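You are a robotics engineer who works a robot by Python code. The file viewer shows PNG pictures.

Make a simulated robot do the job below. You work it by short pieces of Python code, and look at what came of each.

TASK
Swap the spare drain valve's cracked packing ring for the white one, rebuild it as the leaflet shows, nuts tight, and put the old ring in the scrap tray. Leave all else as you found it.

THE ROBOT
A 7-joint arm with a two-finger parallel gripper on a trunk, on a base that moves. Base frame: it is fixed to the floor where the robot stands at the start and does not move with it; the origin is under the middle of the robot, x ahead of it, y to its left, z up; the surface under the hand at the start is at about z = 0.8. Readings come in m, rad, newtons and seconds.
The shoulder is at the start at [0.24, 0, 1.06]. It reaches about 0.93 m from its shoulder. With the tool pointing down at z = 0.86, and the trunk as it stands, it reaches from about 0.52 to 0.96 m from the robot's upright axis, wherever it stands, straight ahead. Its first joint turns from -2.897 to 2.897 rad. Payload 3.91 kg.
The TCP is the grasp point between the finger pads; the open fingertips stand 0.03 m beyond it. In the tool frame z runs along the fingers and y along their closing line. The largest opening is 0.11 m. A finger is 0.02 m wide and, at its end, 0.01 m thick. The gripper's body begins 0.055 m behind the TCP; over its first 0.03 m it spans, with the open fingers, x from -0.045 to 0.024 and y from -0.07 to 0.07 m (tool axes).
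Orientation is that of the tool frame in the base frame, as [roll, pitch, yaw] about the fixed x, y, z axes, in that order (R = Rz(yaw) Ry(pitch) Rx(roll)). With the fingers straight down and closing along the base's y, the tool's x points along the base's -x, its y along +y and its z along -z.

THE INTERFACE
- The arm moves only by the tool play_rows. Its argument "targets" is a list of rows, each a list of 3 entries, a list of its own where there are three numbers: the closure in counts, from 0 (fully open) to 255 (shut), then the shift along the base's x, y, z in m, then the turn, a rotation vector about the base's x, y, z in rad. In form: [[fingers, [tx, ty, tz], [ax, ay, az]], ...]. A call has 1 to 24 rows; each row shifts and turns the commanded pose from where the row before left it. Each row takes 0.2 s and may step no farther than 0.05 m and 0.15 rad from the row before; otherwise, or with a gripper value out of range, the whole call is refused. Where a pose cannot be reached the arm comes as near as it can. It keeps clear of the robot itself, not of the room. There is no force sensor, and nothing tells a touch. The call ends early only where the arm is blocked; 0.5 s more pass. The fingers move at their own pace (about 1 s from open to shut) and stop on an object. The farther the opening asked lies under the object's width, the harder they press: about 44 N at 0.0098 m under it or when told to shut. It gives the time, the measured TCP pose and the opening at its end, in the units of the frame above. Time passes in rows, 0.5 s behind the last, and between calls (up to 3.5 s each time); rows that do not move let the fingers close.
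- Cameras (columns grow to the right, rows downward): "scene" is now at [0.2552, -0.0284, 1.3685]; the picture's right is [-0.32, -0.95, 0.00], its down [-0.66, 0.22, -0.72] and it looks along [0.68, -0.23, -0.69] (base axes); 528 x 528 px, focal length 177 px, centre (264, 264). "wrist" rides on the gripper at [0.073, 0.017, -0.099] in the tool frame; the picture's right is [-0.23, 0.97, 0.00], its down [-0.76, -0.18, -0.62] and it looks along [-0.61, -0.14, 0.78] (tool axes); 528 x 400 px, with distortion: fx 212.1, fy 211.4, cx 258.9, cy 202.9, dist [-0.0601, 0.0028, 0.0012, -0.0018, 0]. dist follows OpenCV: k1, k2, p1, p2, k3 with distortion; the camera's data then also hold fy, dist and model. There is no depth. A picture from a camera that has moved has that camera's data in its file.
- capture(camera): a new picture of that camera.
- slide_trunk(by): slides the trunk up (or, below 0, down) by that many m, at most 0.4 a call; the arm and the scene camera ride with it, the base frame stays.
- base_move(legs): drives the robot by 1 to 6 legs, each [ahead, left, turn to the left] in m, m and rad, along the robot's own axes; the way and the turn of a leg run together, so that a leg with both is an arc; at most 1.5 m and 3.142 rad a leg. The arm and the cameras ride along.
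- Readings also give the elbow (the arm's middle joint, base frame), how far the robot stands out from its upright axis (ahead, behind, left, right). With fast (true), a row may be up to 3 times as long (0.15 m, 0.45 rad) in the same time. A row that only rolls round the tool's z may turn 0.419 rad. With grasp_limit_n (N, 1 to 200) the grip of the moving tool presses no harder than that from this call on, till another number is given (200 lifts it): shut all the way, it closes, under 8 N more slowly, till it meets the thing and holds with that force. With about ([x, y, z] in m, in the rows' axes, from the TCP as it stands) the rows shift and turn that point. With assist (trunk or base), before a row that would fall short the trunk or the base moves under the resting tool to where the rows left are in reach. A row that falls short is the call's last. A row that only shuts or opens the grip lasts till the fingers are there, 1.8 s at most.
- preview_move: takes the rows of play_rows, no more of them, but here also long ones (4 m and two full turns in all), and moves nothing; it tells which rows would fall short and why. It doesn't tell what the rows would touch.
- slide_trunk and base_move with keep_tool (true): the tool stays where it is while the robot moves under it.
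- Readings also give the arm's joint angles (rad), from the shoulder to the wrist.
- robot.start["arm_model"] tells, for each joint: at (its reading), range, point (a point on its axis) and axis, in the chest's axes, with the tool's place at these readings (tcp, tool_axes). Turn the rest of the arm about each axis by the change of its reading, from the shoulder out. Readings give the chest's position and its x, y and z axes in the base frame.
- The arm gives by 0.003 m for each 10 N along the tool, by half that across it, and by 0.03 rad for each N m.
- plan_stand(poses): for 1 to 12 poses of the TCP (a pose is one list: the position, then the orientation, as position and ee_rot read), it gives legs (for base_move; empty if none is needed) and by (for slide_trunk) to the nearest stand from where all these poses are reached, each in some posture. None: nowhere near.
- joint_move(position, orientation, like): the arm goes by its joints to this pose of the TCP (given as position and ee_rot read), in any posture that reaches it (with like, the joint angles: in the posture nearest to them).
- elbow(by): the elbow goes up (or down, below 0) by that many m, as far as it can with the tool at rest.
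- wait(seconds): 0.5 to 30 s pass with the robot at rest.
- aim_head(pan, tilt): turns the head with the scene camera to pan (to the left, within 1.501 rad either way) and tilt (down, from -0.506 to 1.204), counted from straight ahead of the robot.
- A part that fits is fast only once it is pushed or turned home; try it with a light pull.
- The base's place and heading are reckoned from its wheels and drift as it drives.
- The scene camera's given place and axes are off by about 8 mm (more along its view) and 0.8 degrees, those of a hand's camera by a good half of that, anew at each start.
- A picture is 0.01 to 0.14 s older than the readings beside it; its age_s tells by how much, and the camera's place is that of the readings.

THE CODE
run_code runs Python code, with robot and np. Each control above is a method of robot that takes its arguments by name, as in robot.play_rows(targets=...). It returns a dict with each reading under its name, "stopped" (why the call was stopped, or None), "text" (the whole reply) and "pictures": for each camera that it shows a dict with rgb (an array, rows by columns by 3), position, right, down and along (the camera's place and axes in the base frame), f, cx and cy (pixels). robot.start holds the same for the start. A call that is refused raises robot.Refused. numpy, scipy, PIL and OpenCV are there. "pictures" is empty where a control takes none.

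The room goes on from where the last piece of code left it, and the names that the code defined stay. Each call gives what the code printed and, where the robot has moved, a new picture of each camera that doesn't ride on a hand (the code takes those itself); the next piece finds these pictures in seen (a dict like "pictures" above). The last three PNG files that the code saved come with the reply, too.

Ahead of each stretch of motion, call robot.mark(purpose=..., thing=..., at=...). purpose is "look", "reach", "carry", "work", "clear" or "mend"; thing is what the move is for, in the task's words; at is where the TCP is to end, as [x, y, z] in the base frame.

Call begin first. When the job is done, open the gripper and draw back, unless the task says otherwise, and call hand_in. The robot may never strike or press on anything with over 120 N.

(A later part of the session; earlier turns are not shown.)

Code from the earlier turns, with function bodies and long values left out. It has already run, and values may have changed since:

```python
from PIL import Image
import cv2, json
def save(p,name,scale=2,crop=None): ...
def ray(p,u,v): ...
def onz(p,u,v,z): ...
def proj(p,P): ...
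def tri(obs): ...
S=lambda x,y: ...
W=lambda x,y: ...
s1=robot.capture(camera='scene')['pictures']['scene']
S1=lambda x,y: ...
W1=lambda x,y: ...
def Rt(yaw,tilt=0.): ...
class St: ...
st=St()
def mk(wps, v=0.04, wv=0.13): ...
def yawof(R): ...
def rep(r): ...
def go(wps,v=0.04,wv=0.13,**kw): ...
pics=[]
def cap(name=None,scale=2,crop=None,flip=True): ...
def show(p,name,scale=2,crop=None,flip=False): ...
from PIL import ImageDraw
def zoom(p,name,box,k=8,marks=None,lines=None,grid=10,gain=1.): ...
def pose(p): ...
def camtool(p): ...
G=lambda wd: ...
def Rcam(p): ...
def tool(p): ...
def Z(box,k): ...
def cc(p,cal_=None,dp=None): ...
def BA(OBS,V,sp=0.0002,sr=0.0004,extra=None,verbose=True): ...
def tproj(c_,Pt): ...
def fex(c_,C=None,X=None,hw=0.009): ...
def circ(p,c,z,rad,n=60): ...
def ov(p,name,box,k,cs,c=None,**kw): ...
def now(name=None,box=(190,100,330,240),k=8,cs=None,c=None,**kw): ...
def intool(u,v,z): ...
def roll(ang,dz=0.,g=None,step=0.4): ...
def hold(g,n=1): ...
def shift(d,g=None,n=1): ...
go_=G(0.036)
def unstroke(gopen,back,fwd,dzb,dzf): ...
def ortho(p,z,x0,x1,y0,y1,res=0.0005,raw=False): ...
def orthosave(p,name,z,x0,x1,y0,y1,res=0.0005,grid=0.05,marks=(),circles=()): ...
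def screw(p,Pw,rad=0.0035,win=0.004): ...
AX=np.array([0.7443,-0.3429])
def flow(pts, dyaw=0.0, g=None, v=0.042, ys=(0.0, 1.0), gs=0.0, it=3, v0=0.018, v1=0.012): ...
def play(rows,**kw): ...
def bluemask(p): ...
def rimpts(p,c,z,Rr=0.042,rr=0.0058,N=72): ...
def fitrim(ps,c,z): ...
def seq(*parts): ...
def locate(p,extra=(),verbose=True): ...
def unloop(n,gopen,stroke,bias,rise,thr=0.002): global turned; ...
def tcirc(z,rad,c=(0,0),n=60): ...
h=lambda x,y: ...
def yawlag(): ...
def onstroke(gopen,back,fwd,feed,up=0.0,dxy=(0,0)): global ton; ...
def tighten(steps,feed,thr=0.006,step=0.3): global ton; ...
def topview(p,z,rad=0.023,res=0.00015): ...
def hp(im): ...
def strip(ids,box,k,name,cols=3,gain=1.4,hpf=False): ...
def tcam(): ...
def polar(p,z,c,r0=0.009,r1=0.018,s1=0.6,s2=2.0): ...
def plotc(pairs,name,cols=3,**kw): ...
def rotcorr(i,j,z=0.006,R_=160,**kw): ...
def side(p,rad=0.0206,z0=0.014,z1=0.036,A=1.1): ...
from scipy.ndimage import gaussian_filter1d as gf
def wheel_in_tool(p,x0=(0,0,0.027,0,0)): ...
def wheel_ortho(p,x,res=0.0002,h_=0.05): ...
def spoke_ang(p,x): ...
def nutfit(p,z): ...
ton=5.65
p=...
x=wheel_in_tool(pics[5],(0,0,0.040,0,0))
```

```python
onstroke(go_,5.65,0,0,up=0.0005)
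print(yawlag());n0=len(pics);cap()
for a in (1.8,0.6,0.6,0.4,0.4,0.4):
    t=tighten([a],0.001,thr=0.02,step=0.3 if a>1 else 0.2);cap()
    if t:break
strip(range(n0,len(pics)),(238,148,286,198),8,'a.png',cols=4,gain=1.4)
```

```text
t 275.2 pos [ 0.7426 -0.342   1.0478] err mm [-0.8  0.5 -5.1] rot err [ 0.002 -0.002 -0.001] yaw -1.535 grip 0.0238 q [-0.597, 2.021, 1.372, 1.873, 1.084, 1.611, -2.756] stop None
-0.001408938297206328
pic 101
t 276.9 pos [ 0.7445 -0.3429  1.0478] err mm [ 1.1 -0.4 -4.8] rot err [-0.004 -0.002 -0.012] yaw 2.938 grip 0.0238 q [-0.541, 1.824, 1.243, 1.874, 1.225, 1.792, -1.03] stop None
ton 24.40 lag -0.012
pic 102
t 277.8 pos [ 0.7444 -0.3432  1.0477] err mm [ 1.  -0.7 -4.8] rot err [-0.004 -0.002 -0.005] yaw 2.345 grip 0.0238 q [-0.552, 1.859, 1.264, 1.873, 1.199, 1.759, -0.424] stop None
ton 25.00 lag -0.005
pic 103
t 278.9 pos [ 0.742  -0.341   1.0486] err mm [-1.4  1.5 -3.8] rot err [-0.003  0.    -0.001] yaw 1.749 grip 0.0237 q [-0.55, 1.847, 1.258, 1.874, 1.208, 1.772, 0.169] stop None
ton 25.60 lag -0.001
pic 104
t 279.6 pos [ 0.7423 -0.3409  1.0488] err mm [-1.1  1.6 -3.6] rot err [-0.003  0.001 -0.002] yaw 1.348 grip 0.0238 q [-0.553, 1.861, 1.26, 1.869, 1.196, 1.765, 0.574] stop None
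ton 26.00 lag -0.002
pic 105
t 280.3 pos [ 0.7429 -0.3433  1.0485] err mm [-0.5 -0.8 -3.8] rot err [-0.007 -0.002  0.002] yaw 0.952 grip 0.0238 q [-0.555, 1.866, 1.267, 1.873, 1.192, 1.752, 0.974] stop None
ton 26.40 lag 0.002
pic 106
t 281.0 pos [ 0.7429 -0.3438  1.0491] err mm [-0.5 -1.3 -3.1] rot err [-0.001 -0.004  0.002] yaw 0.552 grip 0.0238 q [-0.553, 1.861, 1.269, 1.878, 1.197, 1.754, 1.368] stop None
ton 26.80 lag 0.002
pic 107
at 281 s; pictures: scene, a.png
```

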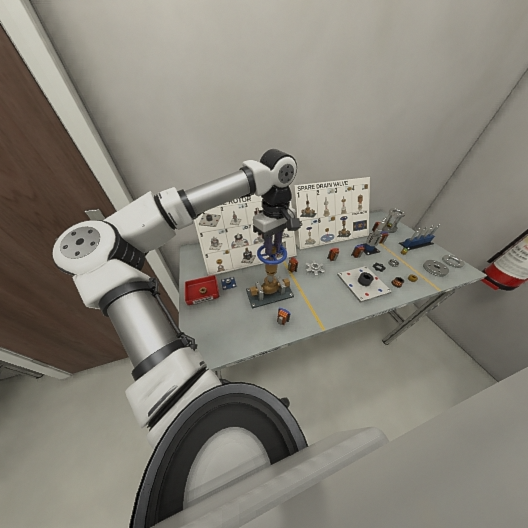

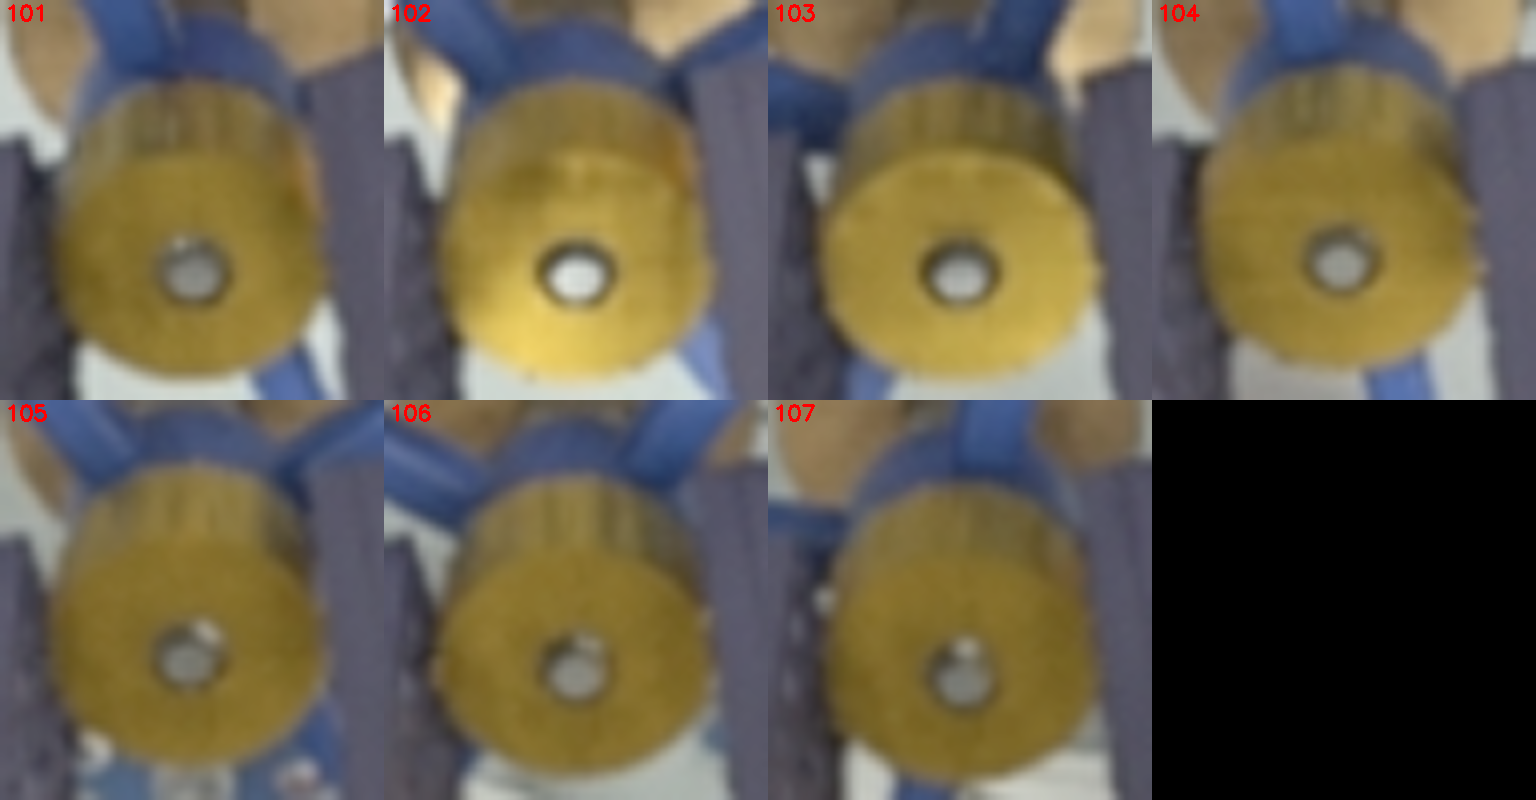

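```python
def tipfit(p):
    # nut hole centre from the dark ring round the stem's tip
    return nutfit(p,0.018)[:2]
def side2(p,c,rad=0.012,z0=0.021,z1=0.030,A=1.0):
    g=np.log(p['rgb'].astype(np.float32).mean(2)+5)
    th=np.arange(-A,A,0.01)+0.22;zs=np.arange(z0,z1,0.0005)
    Pt=np.stack([c[0]+np.outer(zs*0+rad,np.cos(th)),c[1]+np.outer(zs*0+rad,np.sin(th)),np.outer(zs,th*0+1)],-1)
    uv=proj(tcam(),Pt.reshape(-1,3)).astype(np.float32).reshape(len(zs),len(th),2)
    return th,cv2.remap(g,uv[...,0],uv[...,1],cv2.INTER_CUBIC).mean(0)
ids=[5,6,7,8]+list(range(101,108));im=Image.new('RGB',(1100,len(ids)*80),'white');d=ImageDraw.Draw(im)
for k,i in enumerate(ids):
    x=wheel_in_tool(pics[i],(0,0,0.039,0,0))
    th,y=side2(pics[i],(x[0]+0.0005,x[1]),z0=x[2]-0.0175,z1=x[2]-0.009);dy=np.clip((y-gf(y,15))*900,-39,39)
    d.line([0,k*80+40,1100,k*80+40],fill='lightgray');d.line([(70+j*5,k*80+40-v) for j,v in enumerate(dy)],fill='blue')
    d.text((2,k*80+5),'%d %.2f'%(i,yawof(tool(pics[i])[1])),fill='black')
for a in np.arange(0,2.01,0.1): d.line([70+a*500,0,70+a*500,5],fill='red')
im.save('a.png')
```

```text
157 [-0.33 -0.22 39.35  0.43 -2.34  5.82] 0.2569644190432858
146 [-0.32 -0.06 39.26 12.95  3.17  5.8 ] 0.30767971755352763
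149 [-0.46 -0.04 39.58  3.18  3.19  5.88] 0.21835146535304198
141 [-0.4  -0.15 40.06 -1.3   1.68  5.76] 0.19380382071156876
141 [-0.9  -0.36 38.52 -4.49  4.06  5.81] 0.21188097693923363
139 [-1.4  -0.49 38.46 -1.75 -4.31  5.81] 0.18914498471903587
126 [-1.58 -0.31 37.96  8.6  -2.14  5.93] 0.21780283938278786
150 [-0.4  -0.15 38.54 -7.61 -3.    5.91] 0.20962461236633745
145 [-0.07  0.09 38.75 -4.38 -0.93  5.89] 0.27517188986812263
151 [-1.19  0.33 38.52 -5.41  2.05  5.77] 0.30977233431806905
135 [ -1.99   0.24  38.48 -16.95  23.37   5.94] 0.2657140170441241
at 281 s; pictures: a.png
```

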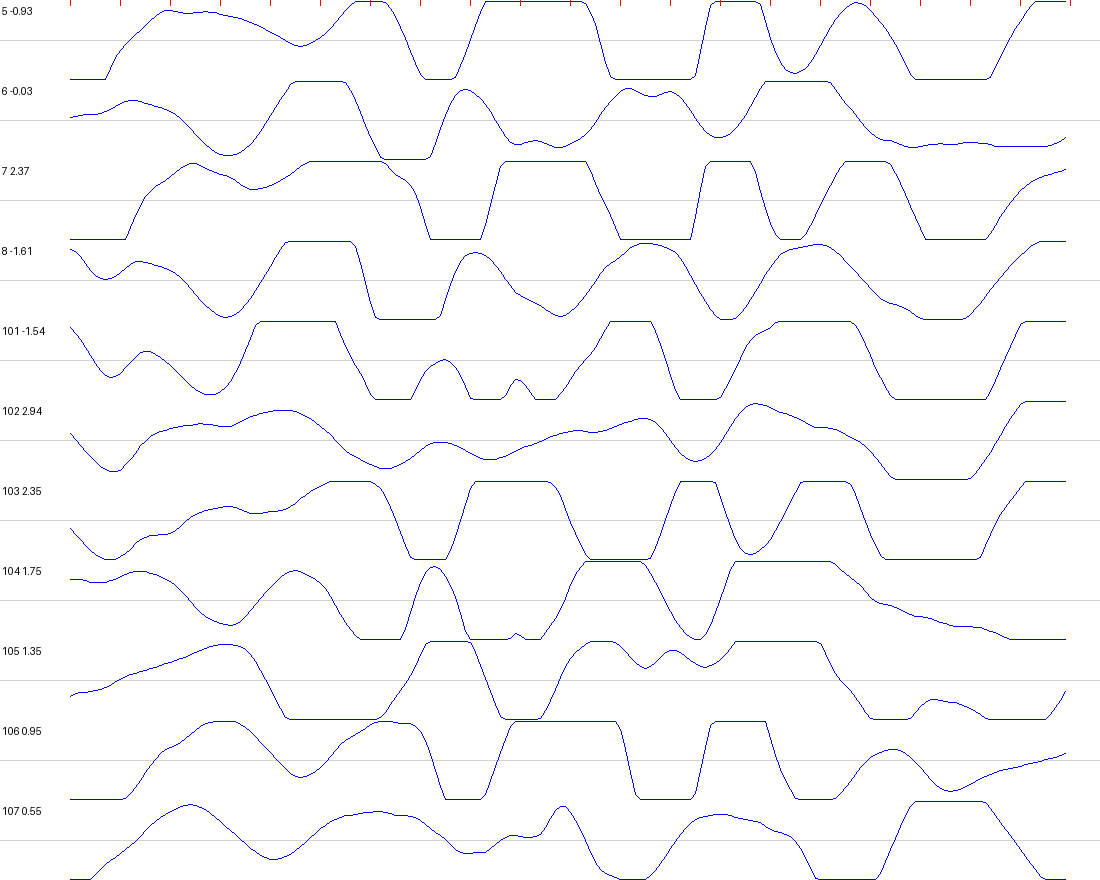

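```python
play(roll(-0.8,-0.001,g=255,step=0.15));ton+=0.8;print(ton,yawlag())
p=cap();x=wheel_in_tool(p,(0,0,0.039,0,0))
strip([5,6,len(pics)-1],(230,135,295,200),8,'a.png',cols=3,gain=1.4)
```

```text
t 282.5 pos [ 0.7412 -0.3414  1.0484] err mm [-2.2  1.1 -2.8] rot err [-0.003  0.001 -0.003] yaw -0.253 grip 0.0238 q [-0.541, 1.824, 1.241, 1.874, 1.222, 1.796, 2.157] stop None
27.6 -0.002592650801151134
pic 108
122 [-1.52  0.16 38.35  0.39 13.37  5.87] 0.30027705290715256
at 282 s; pictures: scene, a.png
```

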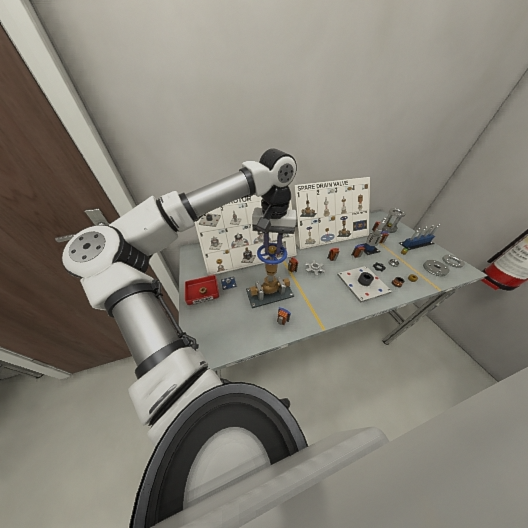

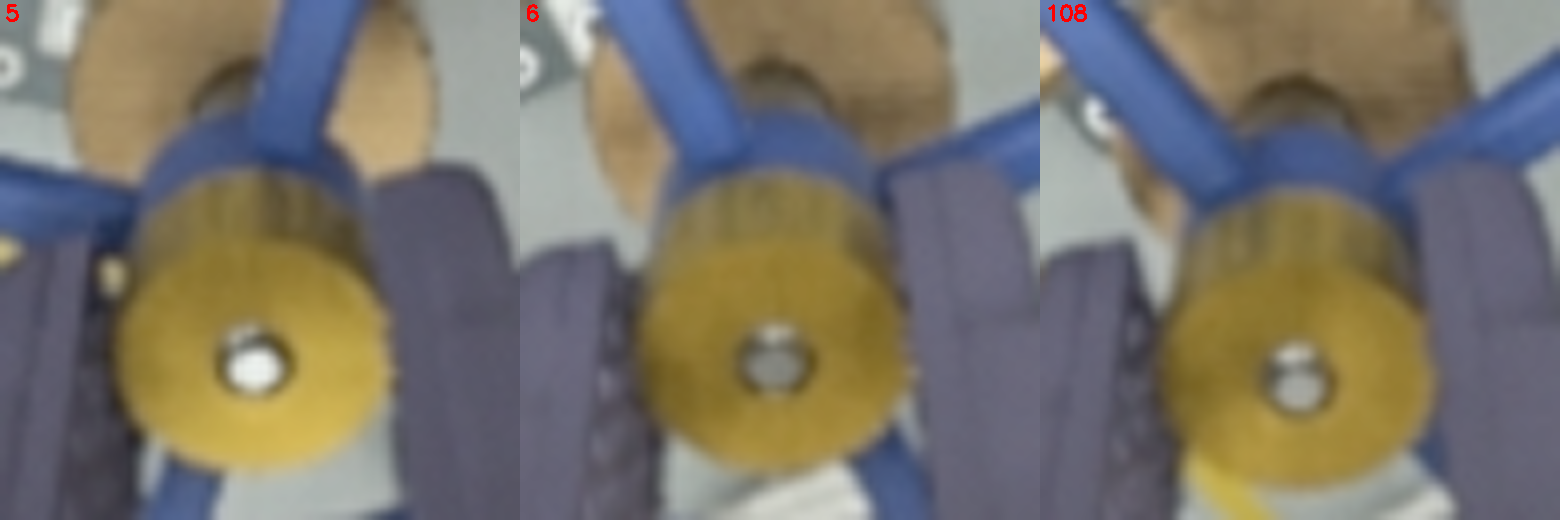

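```python
robot.mark(purpose='clear',thing='wheel nut',at=[0.65,-0.36,1.13])
g1=G(0.045)
play(seq(hold(g1),shift([0,0,0.014],g=g1),lambda:flow([np.r_[st.p[:2],1.115],[0.65,-0.36,1.13]],dyaw=0.18-st.yaw,g=0,v0=0.025)))
p=cap('a.png',2.5,flip=True);P,R=locate(p);q=cc(p,None,p['dp'])
uv=proj(q,np.r_[AX,0.99])[0].astype(int)
zoom(p,'b.png',(uv[0]-65,uv[1]-75,uv[0]+65,uv[1]+50),8,lines=[circ(q,AX,z,rad) for z,rad in[(1.0302,.012),(1.0106,.0475),(0.980,.02)]])
s4=robot.capture(camera='scene')['pictures']['scene']
A=[cv2.resize(x['rgb'][215:350,170:480],None,fx=4,fy=4,interpolation=cv2.INTER_CUBIC) for x in (s1,s4)]
Image.fromarray(np.vstack(A)).save('s.png')
```

```text
t 284.9 pos [ 0.6485 -0.3613  1.1264] err mm [-1.5 -1.3 -3.6] rot err [ 0.001 -0.003 -0.007] yaw 0.173 grip 0.1102 q [-0.614, 2.03, 1.066, 1.995, 0.934, 1.785, 1.58] stop None
pic 109
  located 2 [ 0.6488 -0.3609  1.1274] d [ 1.1934 -0.5786 -0.4475  0.0664 -0.876  -0.6237] tilt [ 0.0021 -0.003   0.    ] resid 0.10092326206303426
at 285 s; pictures: scene, a.png, b.png, s.png
```

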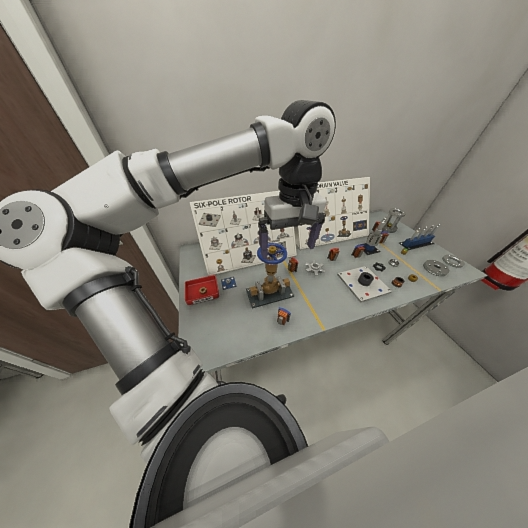

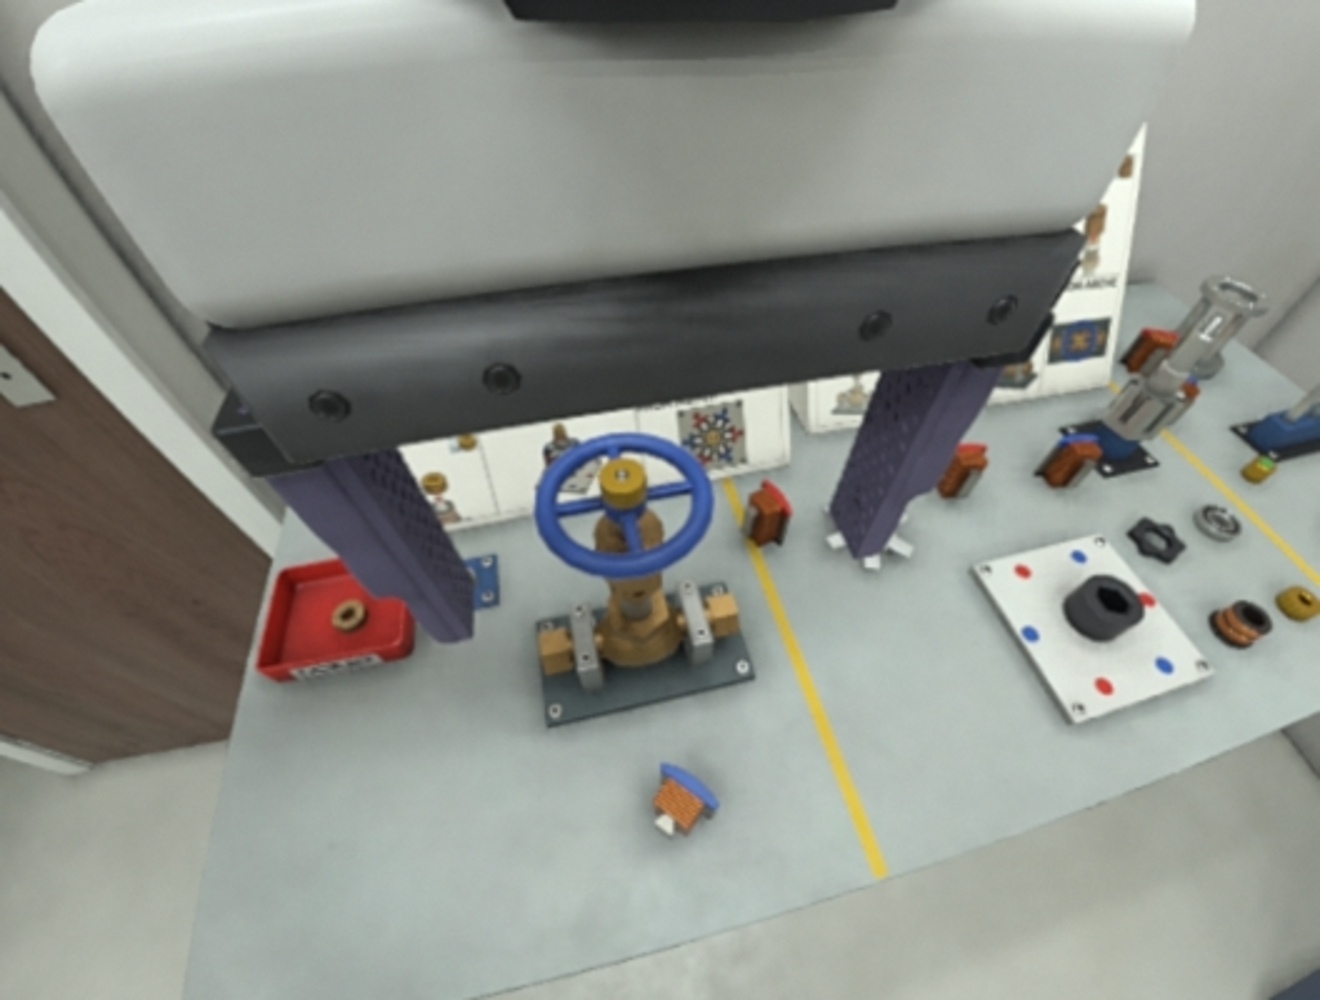

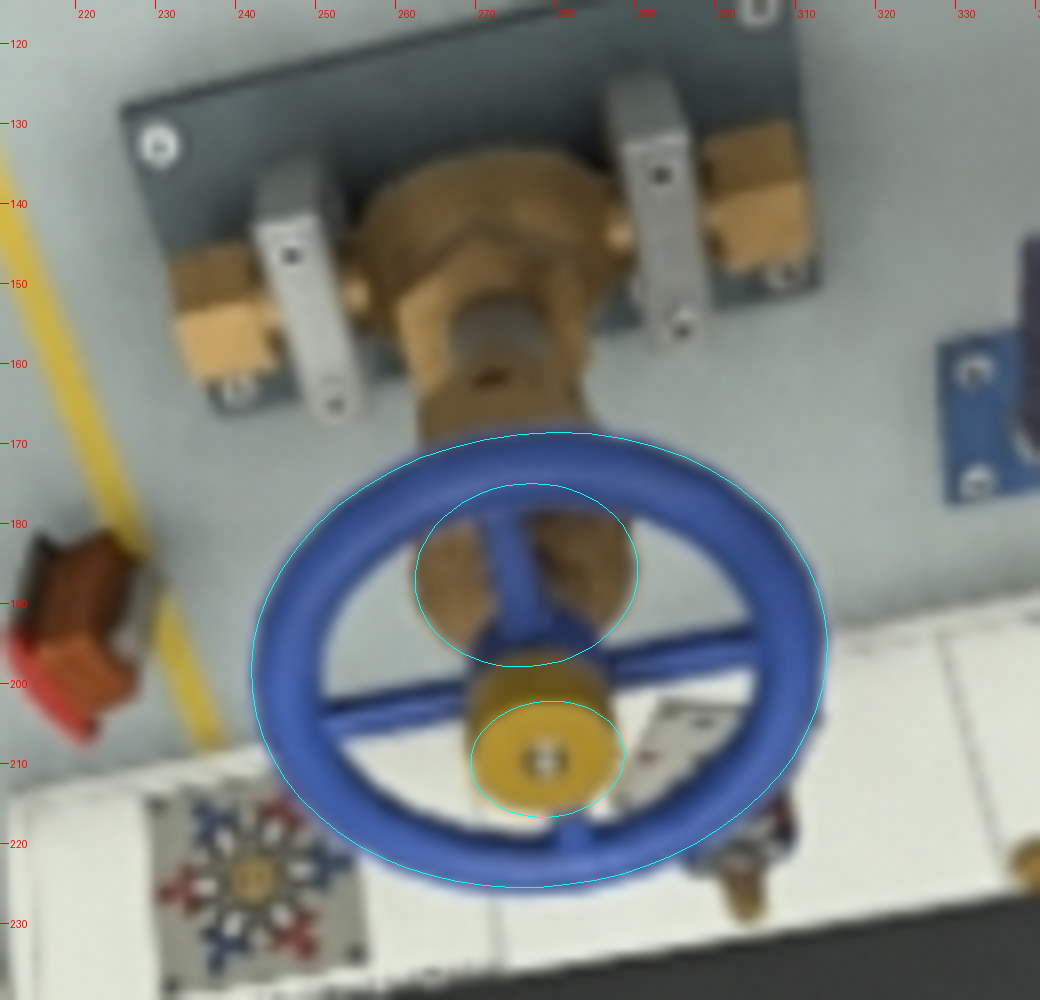

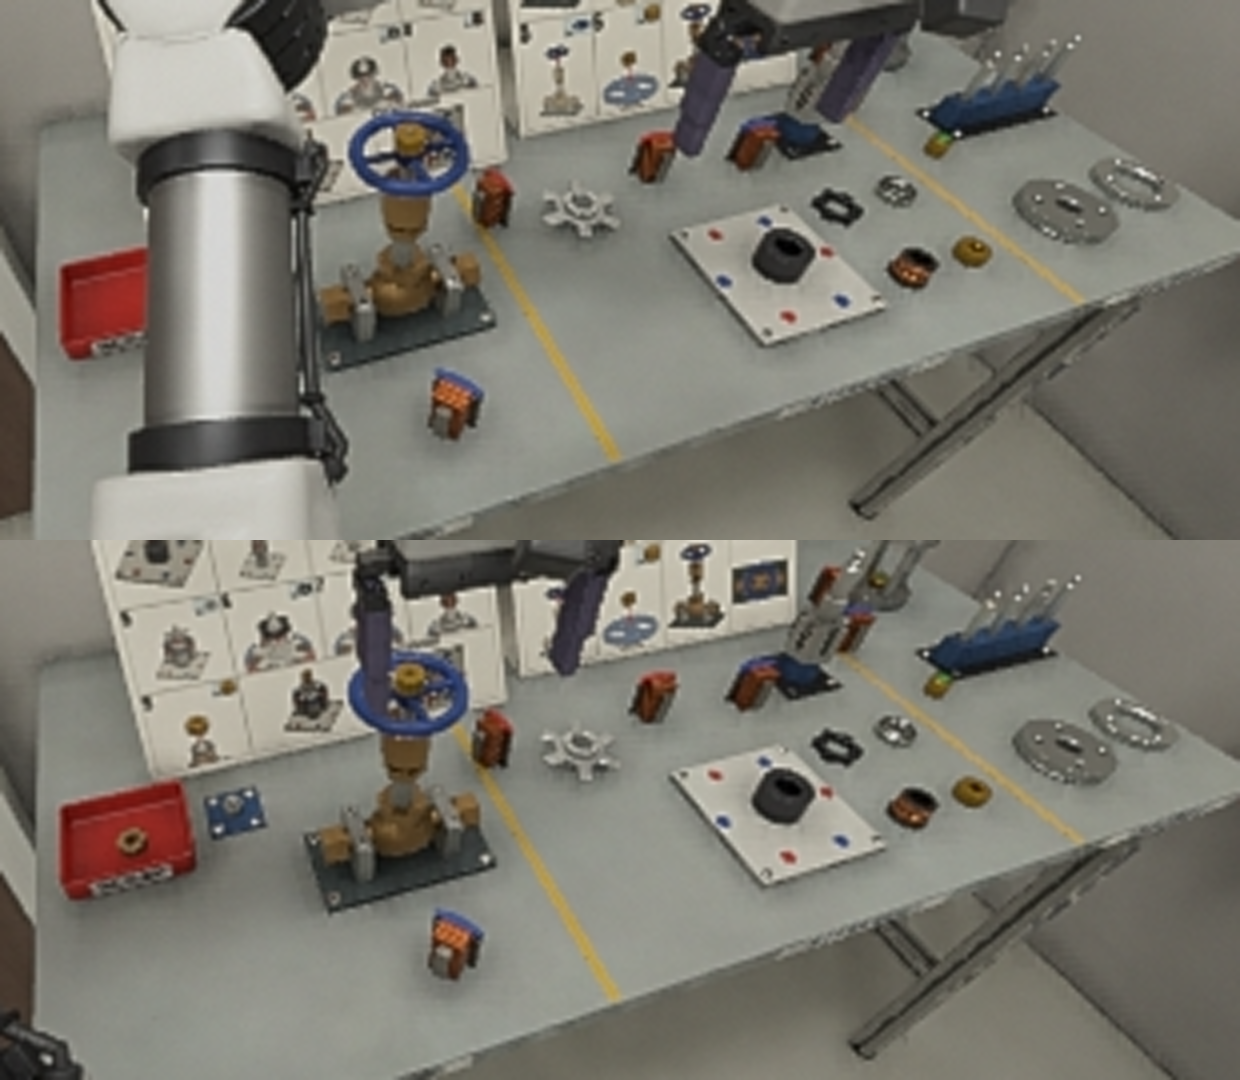

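Request:
hand_in()

```text
Handed in.
```

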